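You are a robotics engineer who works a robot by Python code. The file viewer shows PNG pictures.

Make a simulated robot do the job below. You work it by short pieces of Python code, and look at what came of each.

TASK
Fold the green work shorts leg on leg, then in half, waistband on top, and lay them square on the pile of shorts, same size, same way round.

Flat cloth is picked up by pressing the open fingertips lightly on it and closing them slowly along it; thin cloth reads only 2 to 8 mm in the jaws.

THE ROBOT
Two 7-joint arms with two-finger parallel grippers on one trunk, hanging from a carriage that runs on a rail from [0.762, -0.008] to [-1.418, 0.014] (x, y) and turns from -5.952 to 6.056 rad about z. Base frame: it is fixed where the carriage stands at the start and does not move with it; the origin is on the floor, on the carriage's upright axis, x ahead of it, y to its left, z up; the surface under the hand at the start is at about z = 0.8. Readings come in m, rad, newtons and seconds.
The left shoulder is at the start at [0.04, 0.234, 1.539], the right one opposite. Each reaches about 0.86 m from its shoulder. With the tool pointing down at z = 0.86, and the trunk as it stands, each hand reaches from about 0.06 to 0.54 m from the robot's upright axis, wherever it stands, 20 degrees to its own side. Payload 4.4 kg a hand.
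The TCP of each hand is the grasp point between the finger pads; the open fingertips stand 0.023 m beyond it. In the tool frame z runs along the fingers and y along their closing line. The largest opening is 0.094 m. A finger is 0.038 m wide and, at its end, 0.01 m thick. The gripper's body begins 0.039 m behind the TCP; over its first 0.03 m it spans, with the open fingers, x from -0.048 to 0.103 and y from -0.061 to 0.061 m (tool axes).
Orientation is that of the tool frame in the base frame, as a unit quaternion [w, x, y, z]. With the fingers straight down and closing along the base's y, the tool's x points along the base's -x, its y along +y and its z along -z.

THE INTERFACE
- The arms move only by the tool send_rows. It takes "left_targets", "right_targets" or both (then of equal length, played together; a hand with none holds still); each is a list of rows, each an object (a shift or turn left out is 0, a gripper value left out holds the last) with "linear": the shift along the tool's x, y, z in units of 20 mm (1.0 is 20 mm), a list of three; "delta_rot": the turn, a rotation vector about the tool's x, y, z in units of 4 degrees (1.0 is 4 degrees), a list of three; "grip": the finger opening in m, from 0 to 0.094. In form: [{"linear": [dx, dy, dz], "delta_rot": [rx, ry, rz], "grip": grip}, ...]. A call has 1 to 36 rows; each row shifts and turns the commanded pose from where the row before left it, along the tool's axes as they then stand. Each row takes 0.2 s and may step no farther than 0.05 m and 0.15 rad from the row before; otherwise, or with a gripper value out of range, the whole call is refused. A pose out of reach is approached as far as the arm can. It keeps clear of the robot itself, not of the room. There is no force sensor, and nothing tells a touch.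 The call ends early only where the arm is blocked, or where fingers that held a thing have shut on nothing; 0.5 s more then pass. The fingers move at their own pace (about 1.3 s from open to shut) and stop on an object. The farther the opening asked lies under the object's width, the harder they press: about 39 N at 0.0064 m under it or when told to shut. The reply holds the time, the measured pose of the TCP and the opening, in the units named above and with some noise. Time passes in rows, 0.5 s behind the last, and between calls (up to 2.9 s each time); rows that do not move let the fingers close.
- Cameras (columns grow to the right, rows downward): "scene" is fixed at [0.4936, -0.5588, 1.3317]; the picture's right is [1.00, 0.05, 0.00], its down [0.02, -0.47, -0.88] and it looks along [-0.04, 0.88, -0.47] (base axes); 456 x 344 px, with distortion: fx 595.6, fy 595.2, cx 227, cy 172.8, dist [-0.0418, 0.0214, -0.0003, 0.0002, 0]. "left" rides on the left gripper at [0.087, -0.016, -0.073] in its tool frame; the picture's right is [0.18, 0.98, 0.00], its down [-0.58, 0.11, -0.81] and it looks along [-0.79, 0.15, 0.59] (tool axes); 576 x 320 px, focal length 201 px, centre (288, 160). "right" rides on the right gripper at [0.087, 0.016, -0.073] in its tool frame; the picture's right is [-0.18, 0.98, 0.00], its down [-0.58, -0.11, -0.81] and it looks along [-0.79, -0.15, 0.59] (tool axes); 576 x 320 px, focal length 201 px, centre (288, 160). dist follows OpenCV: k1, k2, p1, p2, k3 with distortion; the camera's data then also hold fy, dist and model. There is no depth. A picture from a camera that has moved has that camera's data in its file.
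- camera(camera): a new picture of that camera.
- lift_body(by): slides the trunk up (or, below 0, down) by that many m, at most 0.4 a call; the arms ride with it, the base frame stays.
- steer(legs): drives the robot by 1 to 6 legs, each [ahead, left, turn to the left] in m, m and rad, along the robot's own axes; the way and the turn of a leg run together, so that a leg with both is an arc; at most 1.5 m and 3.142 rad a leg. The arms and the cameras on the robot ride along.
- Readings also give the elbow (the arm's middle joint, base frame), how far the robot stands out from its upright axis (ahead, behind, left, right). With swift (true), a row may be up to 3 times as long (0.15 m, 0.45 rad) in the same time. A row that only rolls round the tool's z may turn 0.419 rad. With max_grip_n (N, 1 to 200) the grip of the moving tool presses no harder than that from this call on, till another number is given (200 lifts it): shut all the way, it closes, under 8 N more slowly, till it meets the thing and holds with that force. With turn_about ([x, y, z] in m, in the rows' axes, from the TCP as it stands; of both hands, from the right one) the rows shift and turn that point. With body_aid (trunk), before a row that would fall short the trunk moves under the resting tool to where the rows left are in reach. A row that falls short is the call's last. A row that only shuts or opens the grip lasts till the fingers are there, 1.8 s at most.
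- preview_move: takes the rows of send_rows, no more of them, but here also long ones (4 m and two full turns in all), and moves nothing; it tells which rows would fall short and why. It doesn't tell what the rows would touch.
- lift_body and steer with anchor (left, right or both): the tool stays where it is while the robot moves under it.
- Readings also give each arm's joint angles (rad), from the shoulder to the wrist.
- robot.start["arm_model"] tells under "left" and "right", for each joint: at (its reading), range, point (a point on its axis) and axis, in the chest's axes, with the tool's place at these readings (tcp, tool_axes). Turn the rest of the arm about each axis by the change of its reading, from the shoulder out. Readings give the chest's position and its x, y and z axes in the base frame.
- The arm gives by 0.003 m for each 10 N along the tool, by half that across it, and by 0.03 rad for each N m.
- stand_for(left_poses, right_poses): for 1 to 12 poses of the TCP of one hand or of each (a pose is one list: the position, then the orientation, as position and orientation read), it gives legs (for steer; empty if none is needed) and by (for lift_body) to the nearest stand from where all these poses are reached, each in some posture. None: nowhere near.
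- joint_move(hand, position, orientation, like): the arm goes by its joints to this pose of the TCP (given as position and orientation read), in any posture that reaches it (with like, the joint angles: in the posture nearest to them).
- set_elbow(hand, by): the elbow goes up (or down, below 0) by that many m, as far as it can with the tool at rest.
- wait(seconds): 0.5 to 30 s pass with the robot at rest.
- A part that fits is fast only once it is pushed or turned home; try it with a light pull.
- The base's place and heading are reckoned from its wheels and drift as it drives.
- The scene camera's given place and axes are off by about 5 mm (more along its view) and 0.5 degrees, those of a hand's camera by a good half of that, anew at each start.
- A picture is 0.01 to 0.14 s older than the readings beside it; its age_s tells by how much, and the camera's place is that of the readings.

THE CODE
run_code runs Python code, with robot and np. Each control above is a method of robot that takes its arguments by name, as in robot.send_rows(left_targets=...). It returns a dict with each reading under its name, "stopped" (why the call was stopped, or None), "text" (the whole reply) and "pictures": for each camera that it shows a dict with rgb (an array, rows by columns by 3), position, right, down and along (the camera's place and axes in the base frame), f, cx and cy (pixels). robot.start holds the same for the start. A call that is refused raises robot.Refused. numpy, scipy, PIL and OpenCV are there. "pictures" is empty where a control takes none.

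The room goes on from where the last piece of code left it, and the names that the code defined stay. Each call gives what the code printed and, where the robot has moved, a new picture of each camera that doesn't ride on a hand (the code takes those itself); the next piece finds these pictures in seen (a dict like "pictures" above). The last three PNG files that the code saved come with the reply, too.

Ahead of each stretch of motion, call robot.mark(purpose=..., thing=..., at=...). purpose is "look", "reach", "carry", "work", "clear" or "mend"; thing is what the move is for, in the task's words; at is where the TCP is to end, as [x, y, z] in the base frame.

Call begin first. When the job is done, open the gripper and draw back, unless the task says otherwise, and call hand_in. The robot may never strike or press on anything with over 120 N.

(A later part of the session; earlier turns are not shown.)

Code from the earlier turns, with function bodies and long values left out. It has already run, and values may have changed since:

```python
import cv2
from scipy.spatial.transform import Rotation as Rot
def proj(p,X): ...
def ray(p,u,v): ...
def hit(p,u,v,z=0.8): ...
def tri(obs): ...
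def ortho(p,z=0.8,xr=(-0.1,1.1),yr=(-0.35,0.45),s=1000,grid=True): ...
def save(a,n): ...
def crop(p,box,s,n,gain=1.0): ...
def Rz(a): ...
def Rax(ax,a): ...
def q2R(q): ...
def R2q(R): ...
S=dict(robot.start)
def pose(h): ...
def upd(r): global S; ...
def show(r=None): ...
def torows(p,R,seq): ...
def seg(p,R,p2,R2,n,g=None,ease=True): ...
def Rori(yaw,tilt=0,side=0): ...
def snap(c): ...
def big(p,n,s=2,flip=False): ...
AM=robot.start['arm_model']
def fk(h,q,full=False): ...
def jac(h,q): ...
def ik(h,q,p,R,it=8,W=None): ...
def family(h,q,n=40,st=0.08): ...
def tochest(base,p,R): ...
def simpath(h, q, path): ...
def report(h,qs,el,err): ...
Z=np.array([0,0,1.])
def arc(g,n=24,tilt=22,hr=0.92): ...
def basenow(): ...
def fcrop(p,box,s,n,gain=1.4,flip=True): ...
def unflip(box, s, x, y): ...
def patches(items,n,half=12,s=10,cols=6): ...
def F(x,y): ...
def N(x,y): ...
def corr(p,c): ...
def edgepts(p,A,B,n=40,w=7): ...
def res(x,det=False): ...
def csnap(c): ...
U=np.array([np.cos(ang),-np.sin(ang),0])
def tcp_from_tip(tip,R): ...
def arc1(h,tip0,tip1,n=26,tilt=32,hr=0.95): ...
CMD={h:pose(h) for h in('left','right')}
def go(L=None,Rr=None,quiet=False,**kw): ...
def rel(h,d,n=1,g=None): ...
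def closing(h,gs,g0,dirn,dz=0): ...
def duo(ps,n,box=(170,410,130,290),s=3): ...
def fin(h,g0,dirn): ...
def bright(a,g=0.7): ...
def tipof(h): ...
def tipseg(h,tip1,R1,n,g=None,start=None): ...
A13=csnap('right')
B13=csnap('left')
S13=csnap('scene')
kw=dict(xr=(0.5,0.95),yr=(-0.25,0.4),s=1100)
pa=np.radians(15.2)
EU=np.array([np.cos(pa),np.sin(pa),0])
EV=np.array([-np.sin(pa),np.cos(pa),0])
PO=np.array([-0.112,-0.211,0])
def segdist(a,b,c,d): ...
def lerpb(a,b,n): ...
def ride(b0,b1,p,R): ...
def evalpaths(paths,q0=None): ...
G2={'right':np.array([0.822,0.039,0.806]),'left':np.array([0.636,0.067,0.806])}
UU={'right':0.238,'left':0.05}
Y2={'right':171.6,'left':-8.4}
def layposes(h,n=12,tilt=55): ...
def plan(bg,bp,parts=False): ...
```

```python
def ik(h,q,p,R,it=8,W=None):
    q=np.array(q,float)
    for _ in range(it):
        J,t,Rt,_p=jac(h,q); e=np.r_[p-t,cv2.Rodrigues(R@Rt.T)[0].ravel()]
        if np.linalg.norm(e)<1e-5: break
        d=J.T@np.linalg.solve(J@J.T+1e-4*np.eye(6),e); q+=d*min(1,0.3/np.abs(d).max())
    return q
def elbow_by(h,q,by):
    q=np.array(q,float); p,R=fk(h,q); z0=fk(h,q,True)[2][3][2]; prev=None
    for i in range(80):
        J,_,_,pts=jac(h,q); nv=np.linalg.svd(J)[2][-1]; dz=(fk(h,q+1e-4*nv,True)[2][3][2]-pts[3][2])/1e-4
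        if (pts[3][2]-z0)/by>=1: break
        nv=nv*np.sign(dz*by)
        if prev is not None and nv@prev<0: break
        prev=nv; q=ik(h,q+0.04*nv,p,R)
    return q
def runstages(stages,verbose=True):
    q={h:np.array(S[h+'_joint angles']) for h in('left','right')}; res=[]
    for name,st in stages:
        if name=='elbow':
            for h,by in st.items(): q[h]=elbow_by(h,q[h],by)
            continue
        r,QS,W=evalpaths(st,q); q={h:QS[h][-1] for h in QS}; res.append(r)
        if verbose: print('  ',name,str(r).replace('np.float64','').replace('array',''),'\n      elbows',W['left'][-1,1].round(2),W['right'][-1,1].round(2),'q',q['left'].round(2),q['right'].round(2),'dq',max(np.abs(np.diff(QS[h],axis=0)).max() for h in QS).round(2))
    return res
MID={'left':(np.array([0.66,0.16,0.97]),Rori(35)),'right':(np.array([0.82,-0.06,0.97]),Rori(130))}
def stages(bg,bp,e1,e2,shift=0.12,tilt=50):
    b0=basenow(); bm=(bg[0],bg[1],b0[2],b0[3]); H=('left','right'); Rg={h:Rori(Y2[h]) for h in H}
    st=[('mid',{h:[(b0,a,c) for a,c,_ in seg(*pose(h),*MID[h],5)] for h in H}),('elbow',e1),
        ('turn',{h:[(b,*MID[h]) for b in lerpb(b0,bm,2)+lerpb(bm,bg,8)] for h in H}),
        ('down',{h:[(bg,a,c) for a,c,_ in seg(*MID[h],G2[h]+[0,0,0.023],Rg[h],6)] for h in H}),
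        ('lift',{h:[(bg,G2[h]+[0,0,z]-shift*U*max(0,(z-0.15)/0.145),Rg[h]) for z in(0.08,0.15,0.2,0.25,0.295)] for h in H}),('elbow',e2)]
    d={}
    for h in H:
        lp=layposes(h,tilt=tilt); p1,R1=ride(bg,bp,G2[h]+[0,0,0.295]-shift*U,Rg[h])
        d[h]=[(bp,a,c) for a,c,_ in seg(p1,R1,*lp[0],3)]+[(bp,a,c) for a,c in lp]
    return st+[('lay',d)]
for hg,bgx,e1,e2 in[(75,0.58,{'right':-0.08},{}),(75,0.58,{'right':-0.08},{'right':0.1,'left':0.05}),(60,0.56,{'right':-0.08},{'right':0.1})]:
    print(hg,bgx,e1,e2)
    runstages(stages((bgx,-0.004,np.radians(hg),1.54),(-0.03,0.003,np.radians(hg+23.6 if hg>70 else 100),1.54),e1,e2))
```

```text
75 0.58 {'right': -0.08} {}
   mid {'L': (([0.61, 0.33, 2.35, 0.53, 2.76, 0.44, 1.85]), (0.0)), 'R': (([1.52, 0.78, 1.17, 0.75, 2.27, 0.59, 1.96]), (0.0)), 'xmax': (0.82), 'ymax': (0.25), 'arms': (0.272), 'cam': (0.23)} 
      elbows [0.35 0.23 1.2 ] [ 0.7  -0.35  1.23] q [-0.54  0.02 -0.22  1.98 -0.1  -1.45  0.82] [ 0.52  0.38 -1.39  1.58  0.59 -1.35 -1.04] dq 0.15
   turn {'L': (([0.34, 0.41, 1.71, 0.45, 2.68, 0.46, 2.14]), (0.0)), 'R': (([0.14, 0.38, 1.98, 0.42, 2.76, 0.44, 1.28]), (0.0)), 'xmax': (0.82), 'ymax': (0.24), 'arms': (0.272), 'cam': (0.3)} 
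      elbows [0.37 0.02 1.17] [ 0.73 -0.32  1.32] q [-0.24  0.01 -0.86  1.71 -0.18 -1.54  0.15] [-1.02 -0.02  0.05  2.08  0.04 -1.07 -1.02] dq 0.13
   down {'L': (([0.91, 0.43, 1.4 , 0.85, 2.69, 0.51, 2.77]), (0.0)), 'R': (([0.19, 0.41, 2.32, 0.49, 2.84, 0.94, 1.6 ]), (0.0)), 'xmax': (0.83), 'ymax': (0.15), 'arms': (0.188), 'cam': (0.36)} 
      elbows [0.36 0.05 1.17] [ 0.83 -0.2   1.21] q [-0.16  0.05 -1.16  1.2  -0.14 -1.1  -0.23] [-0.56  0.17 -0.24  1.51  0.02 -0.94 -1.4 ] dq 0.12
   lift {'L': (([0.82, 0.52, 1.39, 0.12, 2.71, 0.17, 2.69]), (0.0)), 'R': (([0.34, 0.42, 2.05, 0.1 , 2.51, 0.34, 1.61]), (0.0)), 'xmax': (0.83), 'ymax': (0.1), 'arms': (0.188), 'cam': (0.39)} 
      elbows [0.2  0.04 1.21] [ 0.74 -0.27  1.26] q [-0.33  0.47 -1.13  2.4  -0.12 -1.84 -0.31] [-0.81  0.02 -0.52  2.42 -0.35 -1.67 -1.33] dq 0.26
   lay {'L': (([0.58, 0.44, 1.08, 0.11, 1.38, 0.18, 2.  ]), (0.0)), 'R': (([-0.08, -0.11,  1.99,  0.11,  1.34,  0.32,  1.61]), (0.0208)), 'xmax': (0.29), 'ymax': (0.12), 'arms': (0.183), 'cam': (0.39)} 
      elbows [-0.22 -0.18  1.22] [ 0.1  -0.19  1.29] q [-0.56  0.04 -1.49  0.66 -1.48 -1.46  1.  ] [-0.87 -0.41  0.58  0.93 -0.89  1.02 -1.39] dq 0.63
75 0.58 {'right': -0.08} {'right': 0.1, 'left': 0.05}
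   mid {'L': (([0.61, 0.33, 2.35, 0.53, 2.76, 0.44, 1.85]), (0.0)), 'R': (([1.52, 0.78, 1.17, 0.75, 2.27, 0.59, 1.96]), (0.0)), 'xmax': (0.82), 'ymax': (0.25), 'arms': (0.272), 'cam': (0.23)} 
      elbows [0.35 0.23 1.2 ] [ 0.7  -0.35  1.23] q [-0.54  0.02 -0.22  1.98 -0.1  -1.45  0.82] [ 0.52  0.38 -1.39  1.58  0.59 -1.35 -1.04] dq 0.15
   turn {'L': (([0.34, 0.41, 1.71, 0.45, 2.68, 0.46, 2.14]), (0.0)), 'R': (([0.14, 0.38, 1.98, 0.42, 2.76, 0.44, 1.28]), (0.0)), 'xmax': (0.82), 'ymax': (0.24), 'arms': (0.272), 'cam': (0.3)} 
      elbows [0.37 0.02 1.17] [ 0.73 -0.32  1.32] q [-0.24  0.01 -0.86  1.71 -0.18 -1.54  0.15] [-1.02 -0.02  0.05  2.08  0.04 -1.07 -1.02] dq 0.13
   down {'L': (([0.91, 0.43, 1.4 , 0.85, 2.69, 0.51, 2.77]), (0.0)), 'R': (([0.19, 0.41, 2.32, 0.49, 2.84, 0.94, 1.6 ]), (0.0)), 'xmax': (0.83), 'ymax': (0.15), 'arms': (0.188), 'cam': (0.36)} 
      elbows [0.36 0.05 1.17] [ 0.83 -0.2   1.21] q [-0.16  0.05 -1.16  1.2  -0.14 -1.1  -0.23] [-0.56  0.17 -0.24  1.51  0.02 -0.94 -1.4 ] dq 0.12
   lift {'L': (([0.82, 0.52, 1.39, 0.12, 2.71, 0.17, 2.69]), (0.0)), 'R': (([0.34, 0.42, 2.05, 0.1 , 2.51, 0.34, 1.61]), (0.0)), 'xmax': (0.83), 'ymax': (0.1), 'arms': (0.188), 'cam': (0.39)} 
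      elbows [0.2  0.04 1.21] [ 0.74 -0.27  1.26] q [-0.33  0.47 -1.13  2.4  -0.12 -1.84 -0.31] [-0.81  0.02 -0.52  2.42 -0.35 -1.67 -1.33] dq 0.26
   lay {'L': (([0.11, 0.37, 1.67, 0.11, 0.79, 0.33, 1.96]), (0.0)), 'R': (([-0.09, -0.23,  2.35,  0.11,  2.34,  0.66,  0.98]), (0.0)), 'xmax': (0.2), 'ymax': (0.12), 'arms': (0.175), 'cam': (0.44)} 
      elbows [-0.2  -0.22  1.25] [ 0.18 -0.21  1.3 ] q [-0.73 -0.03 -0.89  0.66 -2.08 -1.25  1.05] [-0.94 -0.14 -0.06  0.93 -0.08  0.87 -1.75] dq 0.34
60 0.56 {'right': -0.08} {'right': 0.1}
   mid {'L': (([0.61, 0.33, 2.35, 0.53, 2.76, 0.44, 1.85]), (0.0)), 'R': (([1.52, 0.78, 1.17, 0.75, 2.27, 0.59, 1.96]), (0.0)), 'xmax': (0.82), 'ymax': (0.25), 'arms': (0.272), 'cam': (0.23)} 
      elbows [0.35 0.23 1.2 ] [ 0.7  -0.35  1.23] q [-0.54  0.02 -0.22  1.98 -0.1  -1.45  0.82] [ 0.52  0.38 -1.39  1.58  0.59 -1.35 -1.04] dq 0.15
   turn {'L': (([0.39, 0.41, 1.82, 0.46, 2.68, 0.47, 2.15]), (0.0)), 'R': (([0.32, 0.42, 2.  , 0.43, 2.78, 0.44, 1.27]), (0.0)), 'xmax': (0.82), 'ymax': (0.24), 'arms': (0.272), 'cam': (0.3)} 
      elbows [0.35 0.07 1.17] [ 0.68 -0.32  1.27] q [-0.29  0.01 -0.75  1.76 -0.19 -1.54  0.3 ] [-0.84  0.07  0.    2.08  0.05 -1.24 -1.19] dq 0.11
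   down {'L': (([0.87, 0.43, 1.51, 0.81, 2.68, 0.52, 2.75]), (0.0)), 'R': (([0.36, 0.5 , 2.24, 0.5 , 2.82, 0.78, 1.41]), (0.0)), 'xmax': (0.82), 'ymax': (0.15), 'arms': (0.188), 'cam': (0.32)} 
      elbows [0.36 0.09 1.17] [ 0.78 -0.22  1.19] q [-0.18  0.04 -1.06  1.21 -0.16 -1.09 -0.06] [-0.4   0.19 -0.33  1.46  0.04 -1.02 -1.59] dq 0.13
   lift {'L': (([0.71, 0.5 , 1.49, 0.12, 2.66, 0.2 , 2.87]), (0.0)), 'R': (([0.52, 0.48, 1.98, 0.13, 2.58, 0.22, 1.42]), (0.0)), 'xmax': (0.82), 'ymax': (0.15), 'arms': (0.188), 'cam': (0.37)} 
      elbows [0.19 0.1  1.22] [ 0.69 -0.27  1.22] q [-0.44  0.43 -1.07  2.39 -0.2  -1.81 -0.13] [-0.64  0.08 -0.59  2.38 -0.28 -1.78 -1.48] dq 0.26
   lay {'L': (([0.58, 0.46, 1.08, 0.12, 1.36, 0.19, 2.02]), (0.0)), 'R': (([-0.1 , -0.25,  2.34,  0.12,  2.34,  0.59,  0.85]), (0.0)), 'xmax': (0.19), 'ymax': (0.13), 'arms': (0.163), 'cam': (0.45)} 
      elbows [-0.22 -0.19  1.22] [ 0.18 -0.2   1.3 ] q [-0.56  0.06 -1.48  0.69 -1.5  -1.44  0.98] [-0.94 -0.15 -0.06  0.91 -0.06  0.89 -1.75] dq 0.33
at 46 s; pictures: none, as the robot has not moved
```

```python
for hg,bgx,e1,e2,hp,bpx in[(70,0.57,{'right':-0.05},{'right':-0.1},100,-0.03),(70,0.57,{'right':-0.03},{'right':-0.1},105,-0.03),(65,0.56,{'right':-0.035},{},100,-0.03),(65,0.56,{'right':-0.035},{'right':-0.1},100,0.0)]:
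    print(hg,bgx,e1,e2,hp,bpx)
    runstages(stages((bgx,-0.004,np.radians(hg),1.54),(bpx,0.003,np.radians(hp),1.54),e1,e2))
```

```text
70 0.57 {'right': -0.05} {'right': -0.1} 100 -0.03
   mid {'L': (([0.61, 0.33, 2.35, 0.53, 2.76, 0.44, 1.85]), (0.0)), 'R': (([1.52, 0.78, 1.17, 0.75, 2.27, 0.59, 1.96]), (0.0)), 'xmax': (0.82), 'ymax': (0.25), 'arms': (0.272), 'cam': (0.23)} 
      elbows [0.35 0.23 1.2 ] [ 0.7  -0.35  1.23] q [-0.54  0.02 -0.22  1.98 -0.1  -1.45  0.82] [ 0.52  0.38 -1.39  1.58  0.59 -1.35 -1.04] dq 0.15
   turn {'L': (([0.37, 0.4 , 1.74, 0.45, 2.68, 0.47, 2.14]), (0.0)), 'R': (([0.29, 0.67, 1.61, 0.43, 2.62, 0.47, 1.65]), (0.0)), 'xmax': (0.9), 'ymax': (0.24), 'arms': (0.272), 'cam': (0.29)} 
      elbows [0.36 0.04 1.17] [ 0.9  -0.32  1.31] q [-0.25  0.   -0.83  1.72 -0.19 -1.54  0.2 ] [-0.86  0.56 -0.4   2.09  0.03 -1.1  -0.39] dq 0.13
   down {'L': (([0.9 , 0.42, 1.43, 0.84, 2.69, 0.52, 2.83]), (0.0)), 'R': (([0.36, 0.9 , 1.79, 0.49, 2.73, 0.91, 2.03]), (0.0)), 'xmax': (0.93), 'ymax': (0.15), 'arms': (0.188), 'cam': (0.49)} 
      elbows [0.36 0.06 1.17] [ 0.93 -0.18  1.21] q [-0.16  0.04 -1.13  1.19 -0.15 -1.1  -0.17] [-0.32  0.5  -0.77  1.5   0.13 -0.93 -0.97] dq 0.12
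   lift {'L': (([0.79, 0.5 , 1.42, 0.12, 2.7 , 0.17, 2.75]), (0.0)), 'R': (([0.71, 0.83, 1.67, 0.1 , 2.71, 0.18, 2.07]), (0.0)), 'xmax': (0.97), 'ymax': (0.11), 'arms': (0.188), 'cam': (0.54)} 
      elbows [0.2  0.06 1.21] [ 0.89 -0.21  1.21] q [-0.37  0.45 -1.11  2.39 -0.15 -1.83 -0.25] [-0.42  0.43 -0.9   2.41 -0.08 -1.82 -0.83] dq 0.26
   lay {'L': (([0.59, 0.46, 1.07, 0.12, 1.37, 0.18, 2.02]), (0.0)), 'R': (([0.55, 0.65, 1.16, 0.11, 1.21, 0.17, 2.14]), (0.0)), 'xmax': (0.4), 'ymax': (0.12), 'arms': (0.188), 'cam': (0.5)} 
      elbows [-0.22 -0.19  1.22] [ 0.29 -0.1   1.23] q [-0.56  0.06 -1.49  0.69 -1.49 -1.45  0.98] [-0.58  0.25 -1.41  0.91 -1.65 -1.3   0.87] dq 0.33
70 0.57 {'right': -0.03} {'right': -0.1} 105 -0.03
   mid {'L': (([0.61, 0.33, 2.35, 0.53, 2.76, 0.44, 1.85]), (0.0)), 'R': (([1.52, 0.78, 1.17, 0.75, 2.27, 0.59, 1.96]), (0.0)), 'xmax': (0.82), 'ymax': (0.25), 'arms': (0.272), 'cam': (0.23)} 
      elbows [0.35 0.23 1.2 ] [ 0.7  -0.35  1.23] q [-0.54  0.02 -0.22  1.98 -0.1  -1.45  0.82] [ 0.52  0.38 -1.39  1.58  0.59 -1.35 -1.04] dq 0.15
   turn {'L': (([0.37, 0.4 , 1.74, 0.45, 2.68, 0.47, 2.14]), (0.0)), 'R': (([0.5 , 0.75, 1.39, 0.43, 2.49, 0.52, 1.84]), (0.0)), 'xmax': (0.99), 'ymax': (0.24), 'arms': (0.272), 'cam': (0.29)} 
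      elbows [0.36 0.04 1.17] [ 0.99 -0.27  1.31] q [-0.25  0.   -0.83  1.72 -0.19 -1.54  0.2 ] [-0.65  0.81 -0.74  2.09  0.01 -1.1  -0.02] dq 0.16
   down {'L': (([0.9 , 0.42, 1.43, 0.84, 2.69, 0.52, 2.83]), (0.0)), 'R': (([0.56, 1.  , 1.5 , 0.49, 2.69, 0.92, 2.28]), (0.0)), 'xmax': (0.99), 'ymax': (0.15), 'arms': (0.188), 'cam': (0.57)} 
      elbows [0.36 0.06 1.17] [ 0.97 -0.14  1.22] q [-0.16  0.04 -1.13  1.19 -0.15 -1.1  -0.17] [-0.15  0.6  -1.07  1.5   0.17 -0.9  -0.72] dq 0.14
   lift {'L': (([0.79, 0.5 , 1.42, 0.12, 2.7 , 0.17, 2.75]), (0.0)), 'R': (([0.93, 0.95, 1.43, 0.1 , 2.67, 0.18, 2.32]), (0.0)), 'xmax': (1.02), 'ymax': (0.11), 'arms': (0.188), 'cam': (0.6)} 
      elbows [0.2  0.06 1.21] [ 0.95 -0.15  1.21] q [-0.37  0.45 -1.11  2.39 -0.15 -1.83 -0.25] [-0.2   0.55 -1.13  2.41  0.04 -1.83 -0.56] dq 0.26
   lay {'L': (([0.61, 0.54, 1.05, 0.12, 1.35, 0.17, 2.09]), (0.0)), 'R': (([0.51, 0.58, 1.19, 0.1 , 1.21, 0.18, 2.08]), (0.0)), 'xmax': (0.4), 'ymax': (0.13), 'arms': (0.187), 'cam': (0.52)} 
      elbows [-0.24 -0.21  1.22] [ 0.27 -0.09  1.23] q [-0.54  0.14 -1.52  0.79 -1.51 -1.41  0.92] [-0.6   0.18 -1.37  0.83 -1.65 -1.34  0.92] dq 0.29
65 0.56 {'right': -0.035} {} 100 -0.03
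   mid {'L': (([0.61, 0.33, 2.35, 0.53, 2.76, 0.44, 1.85]), (0.0)), 'R': (([1.52, 0.78, 1.17, 0.75, 2.27, 0.59, 1.96]), (0.0)), 'xmax': (0.82), 'ymax': (0.25), 'arms': (0.272), 'cam': (0.23)} 
      elbows [0.35 0.23 1.2 ] [ 0.7  -0.35  1.23] q [-0.54  0.02 -0.22  1.98 -0.1  -1.45  0.82] [ 0.52  0.38 -1.39  1.58  0.59 -1.35 -1.04] dq 0.15
   turn {'L': (([0.39, 0.4 , 1.77, 0.46, 2.67, 0.47, 2.15]), (0.0)), 'R': (([0.51, 0.73, 1.44, 0.43, 2.51, 0.51, 1.79]), (0.0)), 'xmax': (0.95), 'ymax': (0.24), 'arms': (0.272), 'cam': (0.29)} 
      elbows [0.35 0.05 1.17] [ 0.95 -0.31  1.3 ] q [-0.26 -0.   -0.79  1.72 -0.19 -1.54  0.26] [-0.64  0.78 -0.67  2.08  0.08 -1.12 -0.19] dq 0.14
   down {'L': (([0.9 , 0.42, 1.47, 0.84, 2.68, 0.52, 2.79]), (0.0)), 'R': (([0.58, 0.98, 1.55, 0.49, 2.65, 0.9 , 2.12]), (0.0)), 'xmax': (0.95), 'ymax': (0.15), 'arms': (0.188), 'cam': (0.53)} 
      elbows [0.36 0.08 1.17] [ 0.94 -0.17  1.21] q [-0.16  0.03 -1.1   1.19 -0.15 -1.09 -0.12] [-0.14  0.57 -1.01  1.48  0.21 -0.92 -0.88] dq 0.14
   lift {'L': (([0.76, 0.49, 1.45, 0.13, 2.69, 0.18, 2.81]), (0.0)), 'R': (([0.94, 0.93, 1.48, 0.11, 2.63, 0.17, 2.16]), (0.0)), 'xmax': (0.99), 'ymax': (0.13), 'arms': (0.188), 'cam': (0.56)} 
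      elbows [0.19 0.08 1.21] [ 0.92 -0.18  1.21] q [-0.39  0.43 -1.1   2.39 -0.17 -1.83 -0.19] [-0.2   0.53 -1.09  2.4   0.06 -1.84 -0.69] dq 0.26
   lay {'L': (([0.59, 0.46, 1.07, 0.12, 1.37, 0.18, 2.02]), (0.0)), 'R': (([0.56, 0.66, 1.14, 0.12, 1.23, 0.17, 2.14]), (0.0)), 'xmax': (0.4), 'ymax': (0.13), 'arms': (0.187), 'cam': (0.5)} 
      elbows [-0.22 -0.19  1.22] [ 0.29 -0.1   1.23] q [-0.56  0.06 -1.49  0.69 -1.49 -1.45  0.98] [-0.57  0.25 -1.43  0.91 -1.63 -1.31  0.87] dq 0.33
65 0.56 {'right': -0.035} {'right': -0.1} 100 0.0
   mid {'L': (([0.61, 0.33, 2.35, 0.53, 2.76, 0.44, 1.85]), (0.0)), 'R': (([1.52, 0.78, 1.17, 0.75, 2.27, 0.59, 1.96]), (0.0)), 'xmax': (0.82), 'ymax': (0.25), 'arms': (0.272), 'cam': (0.23)} 
      elbows [0.35 0.23 1.2 ] [ 0.7  -0.35  1.23] q [-0.54  0.02 -0.22  1.98 -0.1  -1.45  0.82] [ 0.52  0.38 -1.39  1.58  0.59 -1.35 -1.04] dq 0.15
   turn {'L': (([0.39, 0.4 , 1.77, 0.46, 2.67, 0.47, 2.15]), (0.0)), 'R': (([0.51, 0.73, 1.44, 0.43, 2.51, 0.51, 1.79]), (0.0)), 'xmax': (0.95), 'ymax': (0.24), 'arms': (0.272), 'cam': (0.29)} 
      elbows [0.35 0.05 1.17] [ 0.95 -0.31  1.3 ] q [-0.26 -0.   -0.79  1.72 -0.19 -1.54  0.26] [-0.64  0.78 -0.67  2.08  0.08 -1.12 -0.19] dq 0.14
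   down {'L': (([0.9 , 0.42, 1.47, 0.84, 2.68, 0.52, 2.79]), (0.0)), 'R': (([0.58, 0.98, 1.55, 0.49, 2.65, 0.9 , 2.12]), (0.0)), 'xmax': (0.95), 'ymax': (0.15), 'arms': (0.188), 'cam': (0.53)} 
      elbows [0.36 0.08 1.17] [ 0.94 -0.17  1.21] q [-0.16  0.03 -1.1   1.19 -0.15 -1.09 -0.12] [-0.14  0.57 -1.01  1.48  0.21 -0.92 -0.88] dq 0.14
   lift {'L': (([0.76, 0.49, 1.45, 0.13, 2.69, 0.18, 2.81]), (0.0)), 'R': (([0.94, 0.93, 1.48, 0.11, 2.63, 0.17, 2.16]), (0.0)), 'xmax': (0.99), 'ymax': (0.13), 'arms': (0.188), 'cam': (0.56)} 
      elbows [0.19 0.08 1.21] [ 0.92 -0.18  1.21] q [-0.39  0.43 -1.1   2.39 -0.17 -1.83 -0.19] [-0.2   0.53 -1.09  2.4   0.06 -1.84 -0.69] dq 0.26
   lay {'L': (([0.55, 0.54, 1.15, 0.08, 1.31, 0.19, 2.04]), (0.0)), 'R': (([0.51, 0.59, 1.21, 0.13, 1.17, 0.14, 2.17]), (0.0)), 'xmax': (0.4), 'ymax': (0.13), 'arms': (0.187), 'cam': (0.48)} 
      elbows [-0.23 -0.2   1.22] [ 0.3  -0.11  1.23] q [-0.58  0.14 -1.42  0.79 -1.55 -1.41  0.97] [-0.59  0.19 -1.35  0.88 -1.7  -1.27  0.83] dq 0.3
at 46 s; pictures: none, as the robot has not moved
```

```python
for hg,bgx,e1,e2,hp,bpx,sh_ in[(70,0.57,{'right':-0.08},{'right':-0.1},100,-0.03,0.12),(60,0.477,{'right':-0.07},{'right':-0.1},100,-0.03,0.15),(70,0.477,{'right':-0.07},{'right':-0.1},100,-0.03,0.2)]:
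    print(hg,bgx,e1,e2,hp,bpx)
    runstages(stages((bgx,-0.004,np.radians(hg),1.54),(bpx,0.003,np.radians(hp),1.54),e1,e2,shift=sh_))
```

```text
70 0.57 {'right': -0.08} {'right': -0.1} 100 -0.03
   mid {'L': (([0.61, 0.33, 2.35, 0.53, 2.76, 0.44, 1.85]), (0.0)), 'R': (([1.52, 0.78, 1.17, 0.75, 2.27, 0.59, 1.96]), (0.0)), 'xmax': (0.82), 'ymax': (0.25), 'arms': (0.272), 'cam': (0.23)} 
      elbows [0.35 0.23 1.2 ] [ 0.7  -0.35  1.23] q [-0.54  0.02 -0.22  1.98 -0.1  -1.45  0.82] [ 0.52  0.38 -1.39  1.58  0.59 -1.35 -1.04] dq 0.15
   turn {'L': (([0.37, 0.4 , 1.74, 0.45, 2.68, 0.47, 2.14]), (0.0)), 'R': (([0.2 , 0.42, 1.99, 0.43, 2.77, 0.44, 1.27]), (0.0)), 'xmax': (0.82), 'ymax': (0.24), 'arms': (0.272), 'cam': (0.3)} 
      elbows [0.36 0.04 1.17] [ 0.71 -0.32  1.3 ] q [-0.25  0.   -0.83  1.72 -0.19 -1.54  0.2 ] [-0.96  0.02  0.05  2.09  0.05 -1.13 -1.09] dq 0.12
   down {'L': (([0.9 , 0.42, 1.43, 0.84, 2.69, 0.52, 2.83]), (0.0)), 'R': (([0.25, 0.44, 2.3 , 0.49, 2.82, 0.89, 1.53]), (0.0)), 'xmax': (0.82), 'ymax': (0.15), 'arms': (0.188), 'cam': (0.34)} 
      elbows [0.36 0.06 1.17] [ 0.81 -0.21  1.2 ] q [-0.16  0.04 -1.13  1.19 -0.15 -1.1  -0.17] [-0.5   0.18 -0.26  1.5   0.03 -0.97 -1.47] dq 0.12
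   lift {'L': (([0.79, 0.5 , 1.42, 0.12, 2.7 , 0.17, 2.75]), (0.0)), 'R': (([0.4 , 0.45, 2.04, 0.1 , 2.54, 0.3 , 1.54]), (0.0)), 'xmax': (0.82), 'ymax': (0.11), 'arms': (0.188), 'cam': (0.38)} 
      elbows [0.2  0.06 1.21] [ 0.73 -0.27  1.25] q [-0.37  0.45 -1.11  2.39 -0.15 -1.83 -0.25] [-0.75  0.05 -0.53  2.41 -0.32 -1.71 -1.39] dq 0.26
   lay {'L': (([0.59, 0.46, 1.07, 0.12, 1.37, 0.18, 2.02]), (0.0)), 'R': (([0.55, 0.65, 1.16, 0.11, 1.21, 0.17, 2.14]), (0.0)), 'xmax': (0.4), 'ymax': (0.12), 'arms': (0.188), 'cam': (0.5)} 
      elbows [-0.22 -0.19  1.22] [ 0.29 -0.1   1.23] q [-0.56  0.06 -1.49  0.69 -1.49 -1.45  0.98] [-0.58  0.25 -1.41  0.91 -1.65 -1.3   0.87] dq 0.33
60 0.477 {'right': -0.07} {'right': -0.1} 100 -0.03
   mid {'L': (([0.61, 0.33, 2.35, 0.53, 2.76, 0.44, 1.85]), (0.0)), 'R': (([1.52, 0.78, 1.17, 0.75, 2.27, 0.59, 1.96]), (0.0)), 'xmax': (0.82), 'ymax': (0.25), 'arms': (0.272), 'cam': (0.23)} 
      elbows [0.35 0.23 1.2 ] [ 0.7  -0.35  1.23] q [-0.54  0.02 -0.22  1.98 -0.1  -1.45  0.82] [ 0.52  0.38 -1.39  1.58  0.59 -1.35 -1.04] dq 0.15
   turn {'L': (([0.61, 0.26, 1.77, 0.53, 2.66, 0.46, 2.18]), (0.0)), 'R': (([0.43, 0.39, 2.05, 0.49, 2.65, 0.44, 1.25]), (0.0)), 'xmax': (0.82), 'ymax': (0.23), 'arms': (0.271), 'cam': (0.3)} 
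      elbows [0.34 0.09 1.17] [ 0.63 -0.3   1.24] q [-0.14 -0.14 -0.8   1.54 -0.2  -1.54  0.36] [-0.72  0.12  0.18  2.02  0.21 -1.32 -1.33] dq 0.1
   down {'L': (([1.02, 0.24, 1.47, 0.91, 2.68, 0.52, 2.69]), (0.0)), 'R': (([0.47, 0.54, 2.37, 0.55, 2.66, 0.71, 1.23]), (0.0)), 'xmax': (0.82), 'ymax': (0.15), 'arms': (0.186), 'cam': (0.32)} 
      elbows [0.37 0.1  1.17] [ 0.73 -0.21  1.18] q [-0.05 -0.16 -1.09  0.95 -0.13 -1.07 -0.03] [-0.33  0.24 -0.2   1.4   0.18 -1.03 -1.77] dq 0.13
   lift {'L': (([0.84, 0.32, 1.45, 0.2 , 2.7 , 0.11, 2.89]), (0.0)), 'R': (([0.57, 0.53, 2.12, 0.11, 2.65, 0.19, 1.26]), (0.0)), 'xmax': (0.82), 'ymax': (0.15), 'arms': (0.187), 'cam': (0.35)} 
      elbows [0.17 0.1  1.19] [ 0.64 -0.26  1.21] q [-0.32  0.31 -1.11  2.31 -0.16 -1.9  -0.12] [-0.58  0.13 -0.44  2.4  -0.14 -1.82 -1.54] dq 0.3
   lay {'L': (([0.61, 0.46, 1.03, 0.12, 1.41, 0.13, 2.02]), (0.0)), 'R': (([0.2 , 0.59, 1.59, 0.11, 0.81, 0.18, 1.84]), (0.0)), 'xmax': (0.36), 'ymax': (0.16), 'arms': (0.186), 'cam': (0.41)} 
      elbows [-0.23 -0.19  1.22] [ 0.28 -0.14  1.25] q [-0.54  0.06 -1.53  0.69 -1.45 -1.46  0.98] [-0.74  0.19 -0.98  0.91 -2.05 -1.11  0.93] dq 0.33
70 0.477 {'right': -0.07} {'right': -0.1} 100 -0.03
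   mid {'L': (([0.61, 0.33, 2.35, 0.53, 2.76, 0.44, 1.85]), (0.0)), 'R': (([1.52, 0.78, 1.17, 0.75, 2.27, 0.59, 1.96]), (0.0)), 'xmax': (0.82), 'ymax': (0.25), 'arms': (0.272), 'cam': (0.23)} 
      elbows [0.35 0.23 1.2 ] [ 0.7  -0.35  1.23] q [-0.54  0.02 -0.22  1.98 -0.1  -1.45  0.82] [ 0.52  0.38 -1.39  1.58  0.59 -1.35 -1.04] dq 0.15
   turn {'L': (([0.61, 0.22, 1.67, 0.53, 2.66, 0.46, 2.18]), (0.0)), 'R': (([0.3 , 0.39, 2.05, 0.48, 2.6 , 0.44, 1.25]), (0.0)), 'xmax': (0.82), 'ymax': (0.23), 'arms': (0.271), 'cam': (0.3)} 
      elbows [0.35 0.06 1.18] [ 0.65 -0.3   1.27] q [-0.11 -0.19 -0.89  1.45 -0.2  -1.53  0.29] [-0.85  0.07  0.27  2.04  0.26 -1.22 -1.27] dq 0.12
   down {'L': (([1.05, 0.2 , 1.39, 0.84, 2.67, 0.53, 2.76]), (0.0)), 'R': (([0.34, 0.5 , 2.34, 0.54, 2.61, 0.81, 1.3 ]), (0.0)), 'xmax': (0.82), 'ymax': (0.15), 'arms': (0.188), 'cam': (0.32)} 
      elbows [0.37 0.08 1.18] [ 0.75 -0.2   1.2 ] q [-0.03 -0.21 -1.18  0.87 -0.13 -1.05 -0.12] [-0.46  0.24 -0.1   1.45  0.21 -0.97 -1.7 ] dq 0.13
   lift {'L': (([0.86, 0.28, 1.37, 0.14, 2.73, 0.14, 2.78]), (0.0)), 'R': (([0.43, 0.42, 2.09, 0.1 , 2.57, 0.28, 1.34]), (0.0)), 'xmax': (0.82), 'ymax': (0.11), 'arms': (0.188), 'cam': (0.34)} 
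      elbows [0.12 0.08 1.2 ] [ 0.63 -0.26  1.24] q [-0.29  0.43 -1.14  2.37 -0.09 -1.86 -0.22] [-0.72  0.02 -0.47  2.41 -0.3  -1.73 -1.44] dq 0.35
   lay {'L': (([0.61, 0.46, 1.02, 0.12, 1.42, 0.15, 2.02]), (0.0)), 'R': (([0.46, 0.64, 1.27, 0.11, 1.11, 0.18, 2.13]), (0.0)), 'xmax': (0.4), 'ymax': (0.13), 'arms': (0.188), 'cam': (0.48)} 
      elbows [-0.23 -0.19  1.22] [ 0.29 -0.11  1.23] q [-0.54  0.06 -1.54  0.69 -1.44 -1.47  0.98] [-0.62  0.24 -1.29  0.91 -1.75 -1.25  0.87] dq 0.33
at 46 s; pictures: none, as the robot has not moved
```

```python
robot.mark(purpose='reach',thing='green work shorts',at=[0.822,0.039,0.83])
L=seg(*CMD['left'],*MID['left'],8,g=0.08); Rr=seg(*CMD['right'],*MID['right'],8,g=0.08)
print(robot.preview_move(left_targets=torows(*CMD['left'],L),right_targets=torows(*CMD['right'],Rr))['text'])
go(L,Rr)
A14=csnap('right'); B14=csnap('left'); big(A14,'a.png',flip=True); big(B14,'b.png',flip=True)
r=upd(robot.set_elbow(hand='right',by=-0.07)); show(r)
b0=basenow(); bg=(b0[0],b0[1],np.radians(65),b0[3])
print(evalpaths({h:[(b,*MID[h]) for b in lerpb(b0,bg,10)]+[(bg,a,c) for a,c,_ in seg(*MID[h],G2[h]+[0,0,0.023],Rori(Y2[h]),6)] for h in MID})[0])
```

```text
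every row is in reach
stopped None t 48.0
left [0.6592, 0.1596, 0.9706] [0.002, -0.301, 0.954, 0.002] open 0.0796 elbow [0.348, 0.233, 1.204] q [-0.545, 0.026, -0.23, 1.983, -0.101, -1.443, 0.834]
right [0.8202, -0.0596, 0.9697] [0.002, 0.907, -0.421, 0.001] open 0.0803 elbow [0.699, -0.346, 1.23] q [0.517, 0.374, -1.395, 1.573, 0.586, -1.349, -1.045]
base [0.4793, -0.0038, 0.0] out [0.41, 0.2, 0.3, 0.41] chest [0.4765, -0.0043, 1.5401]
left meas-cmd mm [-0.8 -0.4  0.6] deg [ 0.29 -0.15  0.02] open 0.0796
right meas-cmd mm [ 0.2  0.4 -0.3] deg [-0.26 -0.01  0.2 ] open 0.0803
stopped None t 49.3
left [0.6589, 0.1602, 0.9705] [0.001, -0.302, 0.953, 0.001] open 0.0796 elbow [0.348, 0.232, 1.204] q [-0.545, 0.024, -0.229, 1.983, -0.101, -1.445, 0.834]
right [0.8194, -0.0593, 0.9694] [0.001, 0.907, -0.421, -0.002] open 0.0803 elbow [0.584, -0.282, 1.173] q [0.124, 0.175, -0.789, 1.574, 0.211, -1.541, -1.496]
base [0.4793, -0.0038, 0.0] out [0.41, 0.2, 0.3, 0.35] chest [0.4761, -0.0041, 1.54]
{'L': (array([0.67, 0.22, 1.42, 0.57, 2.67, 0.46, 2.22]), np.float64(0.0)), 'R': (array([0.33, 0.64, 1.84, 0.48, 2.55, 0.47, 1.57]), np.float64(0.0)), 'xmax': np.float64(0.82), 'ymax': np.float64(0.23), 'arms': np.float64(0.188), 'cam': np.float64(0.3)}
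at 49 s; pictures: scene, a.png, b.png
```

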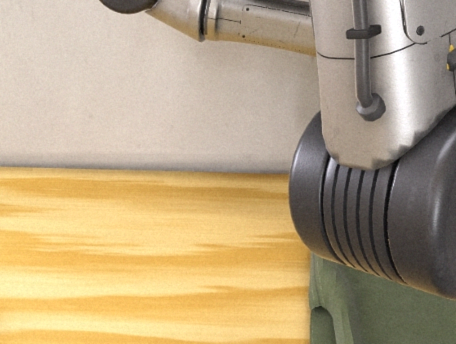

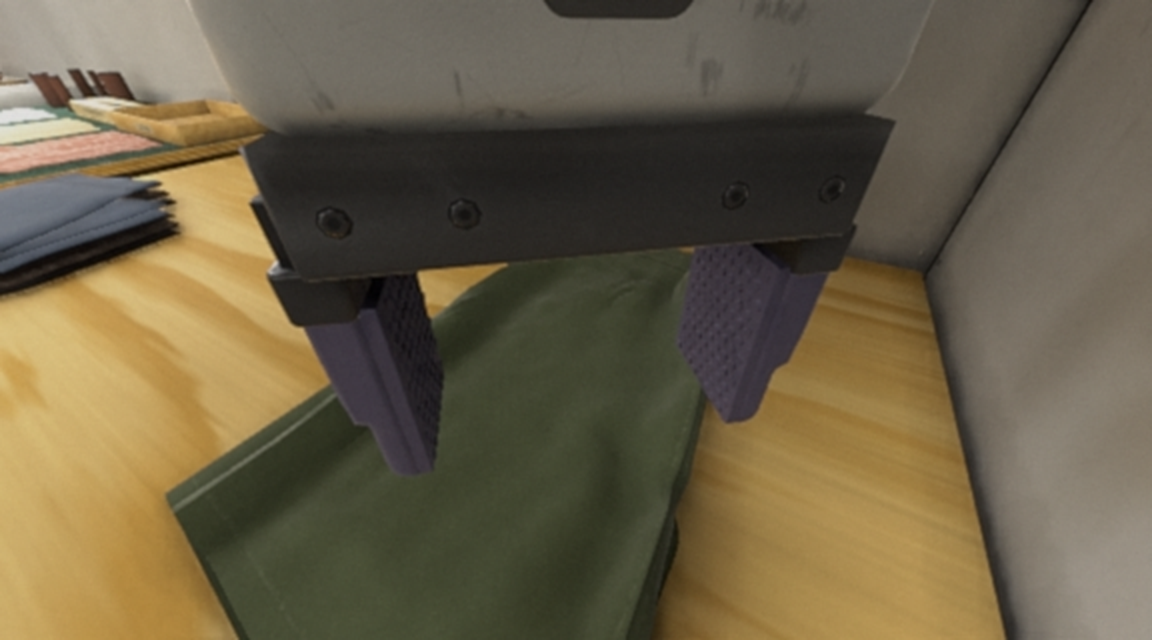

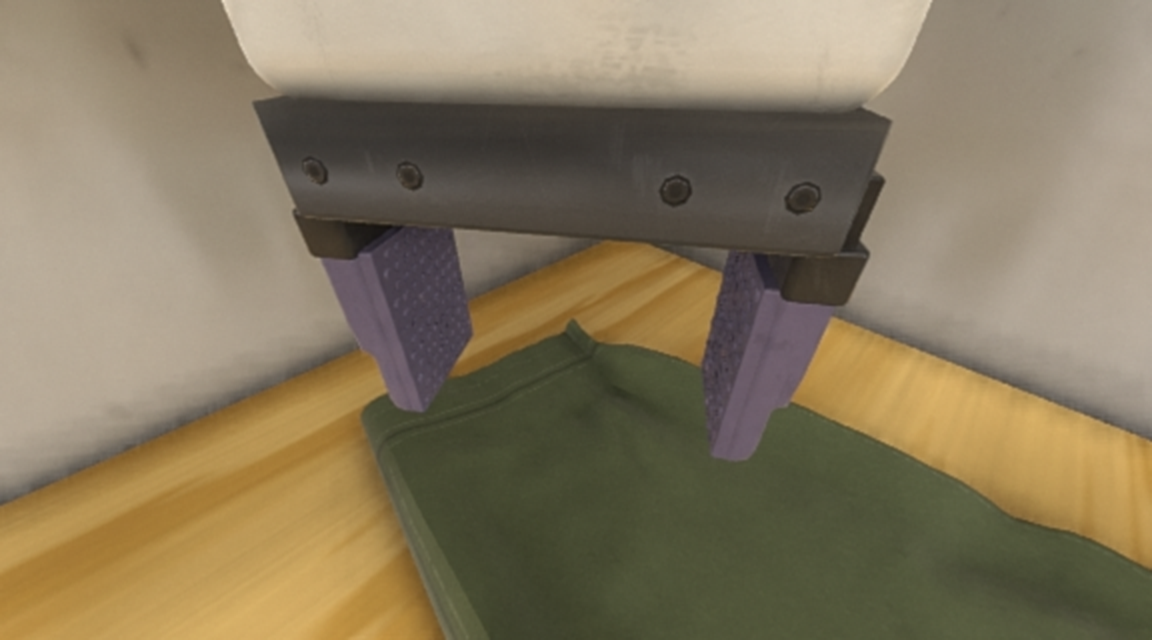

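```python
r=upd(robot.steer(legs=[[0,0,float(np.radians(65))]],anchor='both')); show(r)
CMD={h:pose(h) for h in('left','right')}
A15=csnap('right'); B15=csnap('left'); S15=csnap('scene')
kw=dict(xr=(0.5,0.95),yr=(-0.25,0.4),s=1100)
save(bright(np.hstack([ortho(A14,0.815,**kw),ortho(A15,0.815,**kw),ortho(B15,0.82,**kw)])),'a.png')
print('corner',hit(A14,*F(926,272),0.804).round(4))
fcrop(A15,(280,170,400,320),6,'b.png',1.7)
```

```text
stopped None t 58.8
left [0.662, 0.1583, 0.9702] [0.001, -0.296, 0.955, -0.002] open 0.0796 elbow [0.348, 0.076, 1.174] q [-0.119, -0.162, -0.846, 1.494, -0.195, -1.536, 0.325]
right [0.8201, -0.0637, 0.9699] [0.0, 0.904, -0.428, -0.001] open 0.0803 elbow [0.762, -0.344, 1.29] q [-0.822, 0.476, -0.056, 2.033, 0.3, -1.157, -0.859]
base [0.4759, -0.0022, 1.12] out [0.28, 0.26, 0.3, 0.48] chest [0.4764, -0.0043, 1.5395]
corner [1.0262 0.4355 0.804 ]
at 59 s; pictures: scene, a.png, b.png
```

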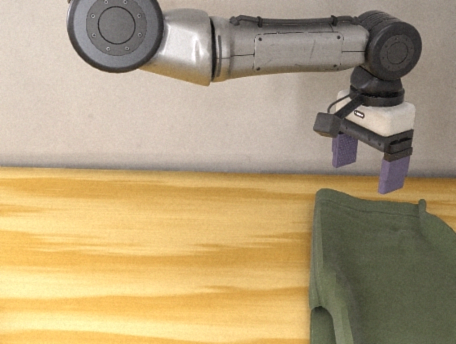

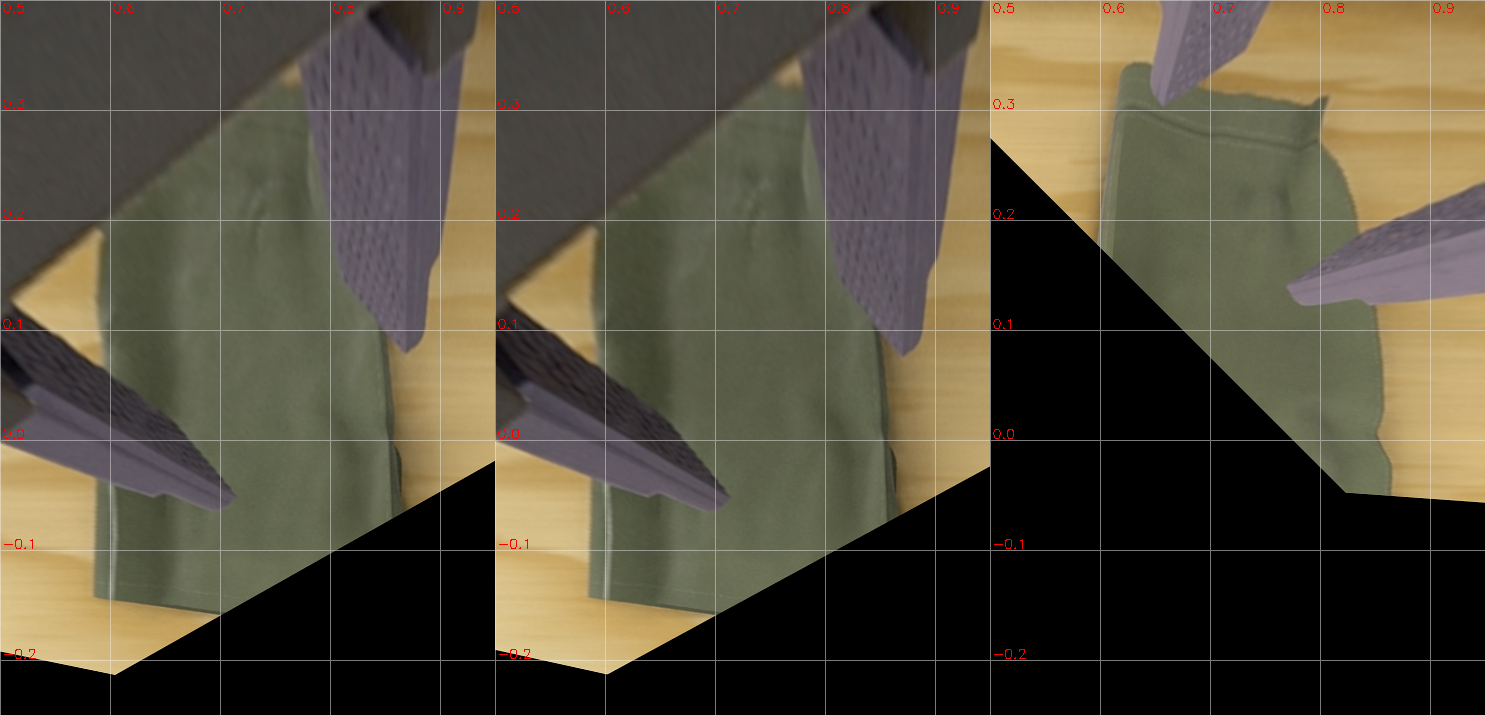

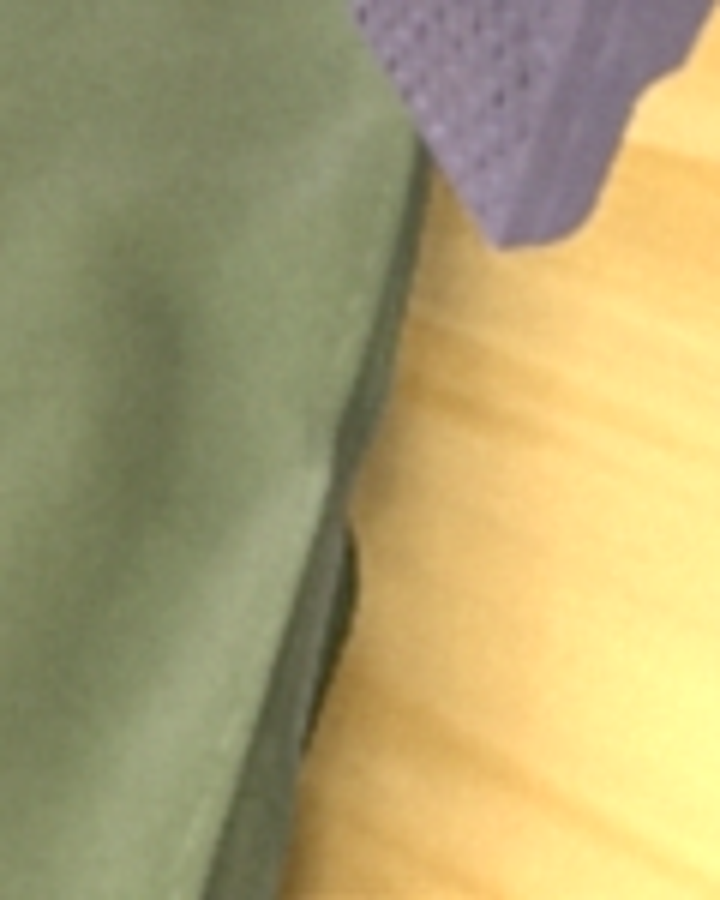

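```python
G2={'right':np.array([0.824,0.039,0.806]),'left':np.array([0.636,0.067,0.806])}
sq={}
for h in('left','right'):
    p,R=CMD[h]; tg=np.r_[G2[h][:2],0.85+0.023]; out=[]; n=9
    for i in range(1,n+1):
        t=i/n; sxy=0.75*t+0.25*t*t*(3-2*t); sz=t*t*(3-2*t)*0.6+0.4*t*t
        out.append((np.r_[p[:2]+(tg-p)[:2]*sxy,p[2]+(tg-p)[2]*sz],R@Rot.from_rotvec(Rot.from_matrix(R.T@Rori(Y2[h])).as_rotvec()*sxy).as_matrix(),0.08))
    sq[h]=out
print(evalpaths({h:[(basenow(),a,c) for a,c,_ in sq[h]]+[(basenow(),G2[h]+[0,0,z]-0.18*U*max(0,(z-0.12)/0.175),Rori(Y2[h])) for z in(0.023,0.08,0.12,0.16,0.2,0.25,0.295)] for h in sq})[0])
full={h:sq[h]+[(G2[h]+[0,0,z]-0.18*U*max(0,(z-0.12)/0.175),Rori(Y2[h]),None) for z in(0.023,0.08,0.12,0.16,0.2,0.25,0.295)] for h in sq}
pv=robot.preview_move(left_targets=torows(*CMD['left'],full['left']),right_targets=torows(*CMD['right'],full['right']))['text']; print(pv)
if 'every row' in pv:
    go(sq['left'],sq['right'])
    A16=csnap('right'); B16=csnap('left'); big(A16,'a.png',flip=True); big(B16,'b.png',flip=True)
```

```text
{'L': (array([0.85, 0.22, 1.41, 0.16, 2.68, 0.13, 2.72]), np.float64(0.0)), 'R': (array([0.36, 0.75, 1.87, 0.11, 2.54, 0.17, 1.57]), np.float64(0.0)), 'xmax': np.float64(0.84), 'ymax': np.float64(0.15), 'arms': np.float64(0.19), 'cam': np.float64(0.36)}
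every row is in reach
stopped None t 61.0
left [0.6359, 0.0669, 0.8727] [0.0, 0.076, 0.997, 0.002] open 0.0796 elbow [0.339, 0.088, 1.171] q [-0.079, -0.113, -1.141, 1.162, -0.129, -1.236, -0.091]
right [0.8235, 0.039, 0.8729] [0.001, 0.997, -0.073, 0.002] open 0.0803 elbow [0.824, -0.229, 1.221] q [-0.367, 0.529, -0.463, 1.618, 0.302, -1.059, -1.382]
base [0.4759, -0.0022, 1.12] out [0.27, 0.13, 0.3, 0.49] chest [0.4764, -0.0044, 1.5396]
left meas-cmd mm [-0.1 -0.1 -0.3] deg [ 0.23 -0.02 -0.32] open 0.0796
right meas-cmd mm [-0.5 -0.  -0.1] deg [-0.13 -0.22  0.02] open 0.0803
at 61 s; pictures: scene, a.png, b.png
```

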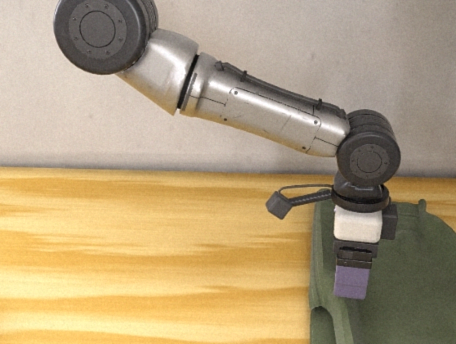

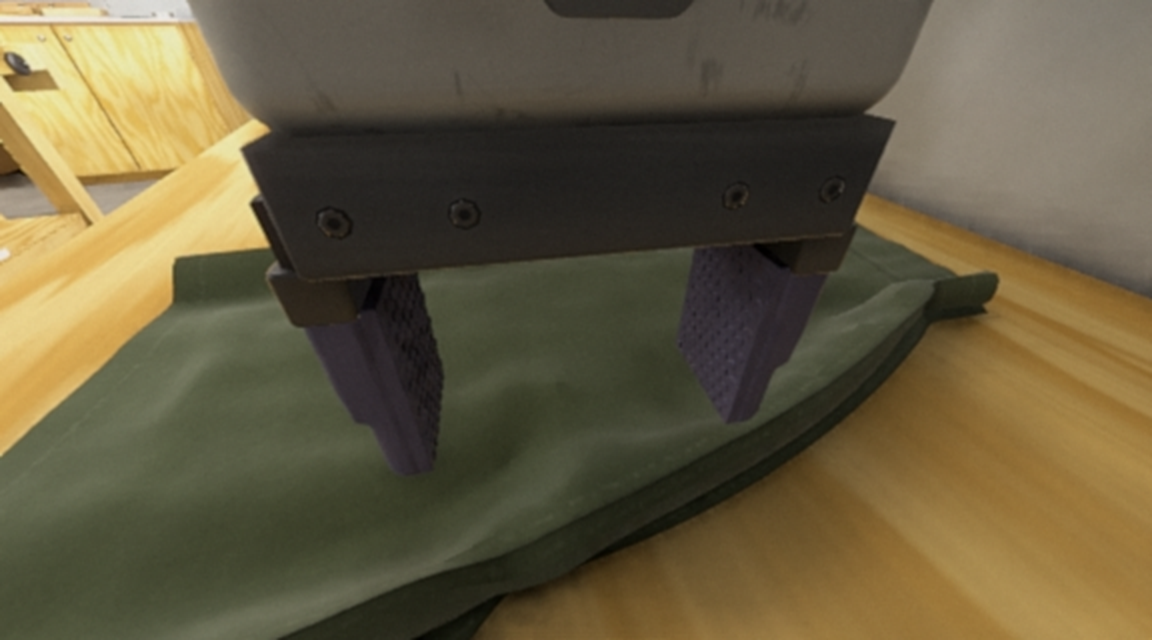

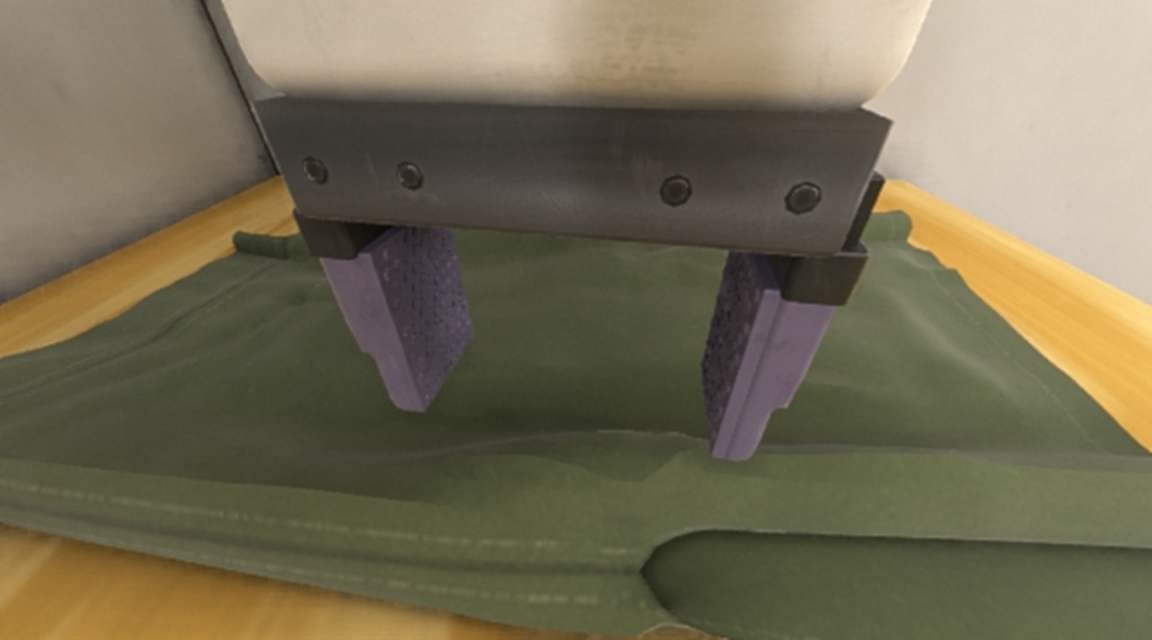

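```python
print('B edge',hit(A16,*F(680,520),0.807).round(3),hit(A16,*F(800,450),0.807).round(3),hit(A16,*F(490,612),0.807).round(3))
def zseq(h,zs,g=None): p,R=CMD[h]; return [(np.r_[p[:2],z+0.023],R,g) for z in zs]
zs=[0.840,0.827,0.816,0.809,0.8045]
go(zseq('left',zs),zseq('right',zs),quiet=True)
A17=csnap('right'); B17=csnap('left'); duo([A17],'a.png',(120,460,120,320),4); duo([B17],'b.png',(120,460,120,320),4)
```

```text
B edge [0.853 0.07  0.807] [0.844 0.131 0.807] [0.859 0.002 0.807]
left meas-cmd mm [0.  0.2 0.9] deg [ 0.11 -0.01 -0.09] open 0.0796
right meas-cmd mm [0.1 0.2 1. ] deg [-0.14 -0.33  0.02] open 0.0803
at 63 s; pictures: scene, a.png, b.png
```

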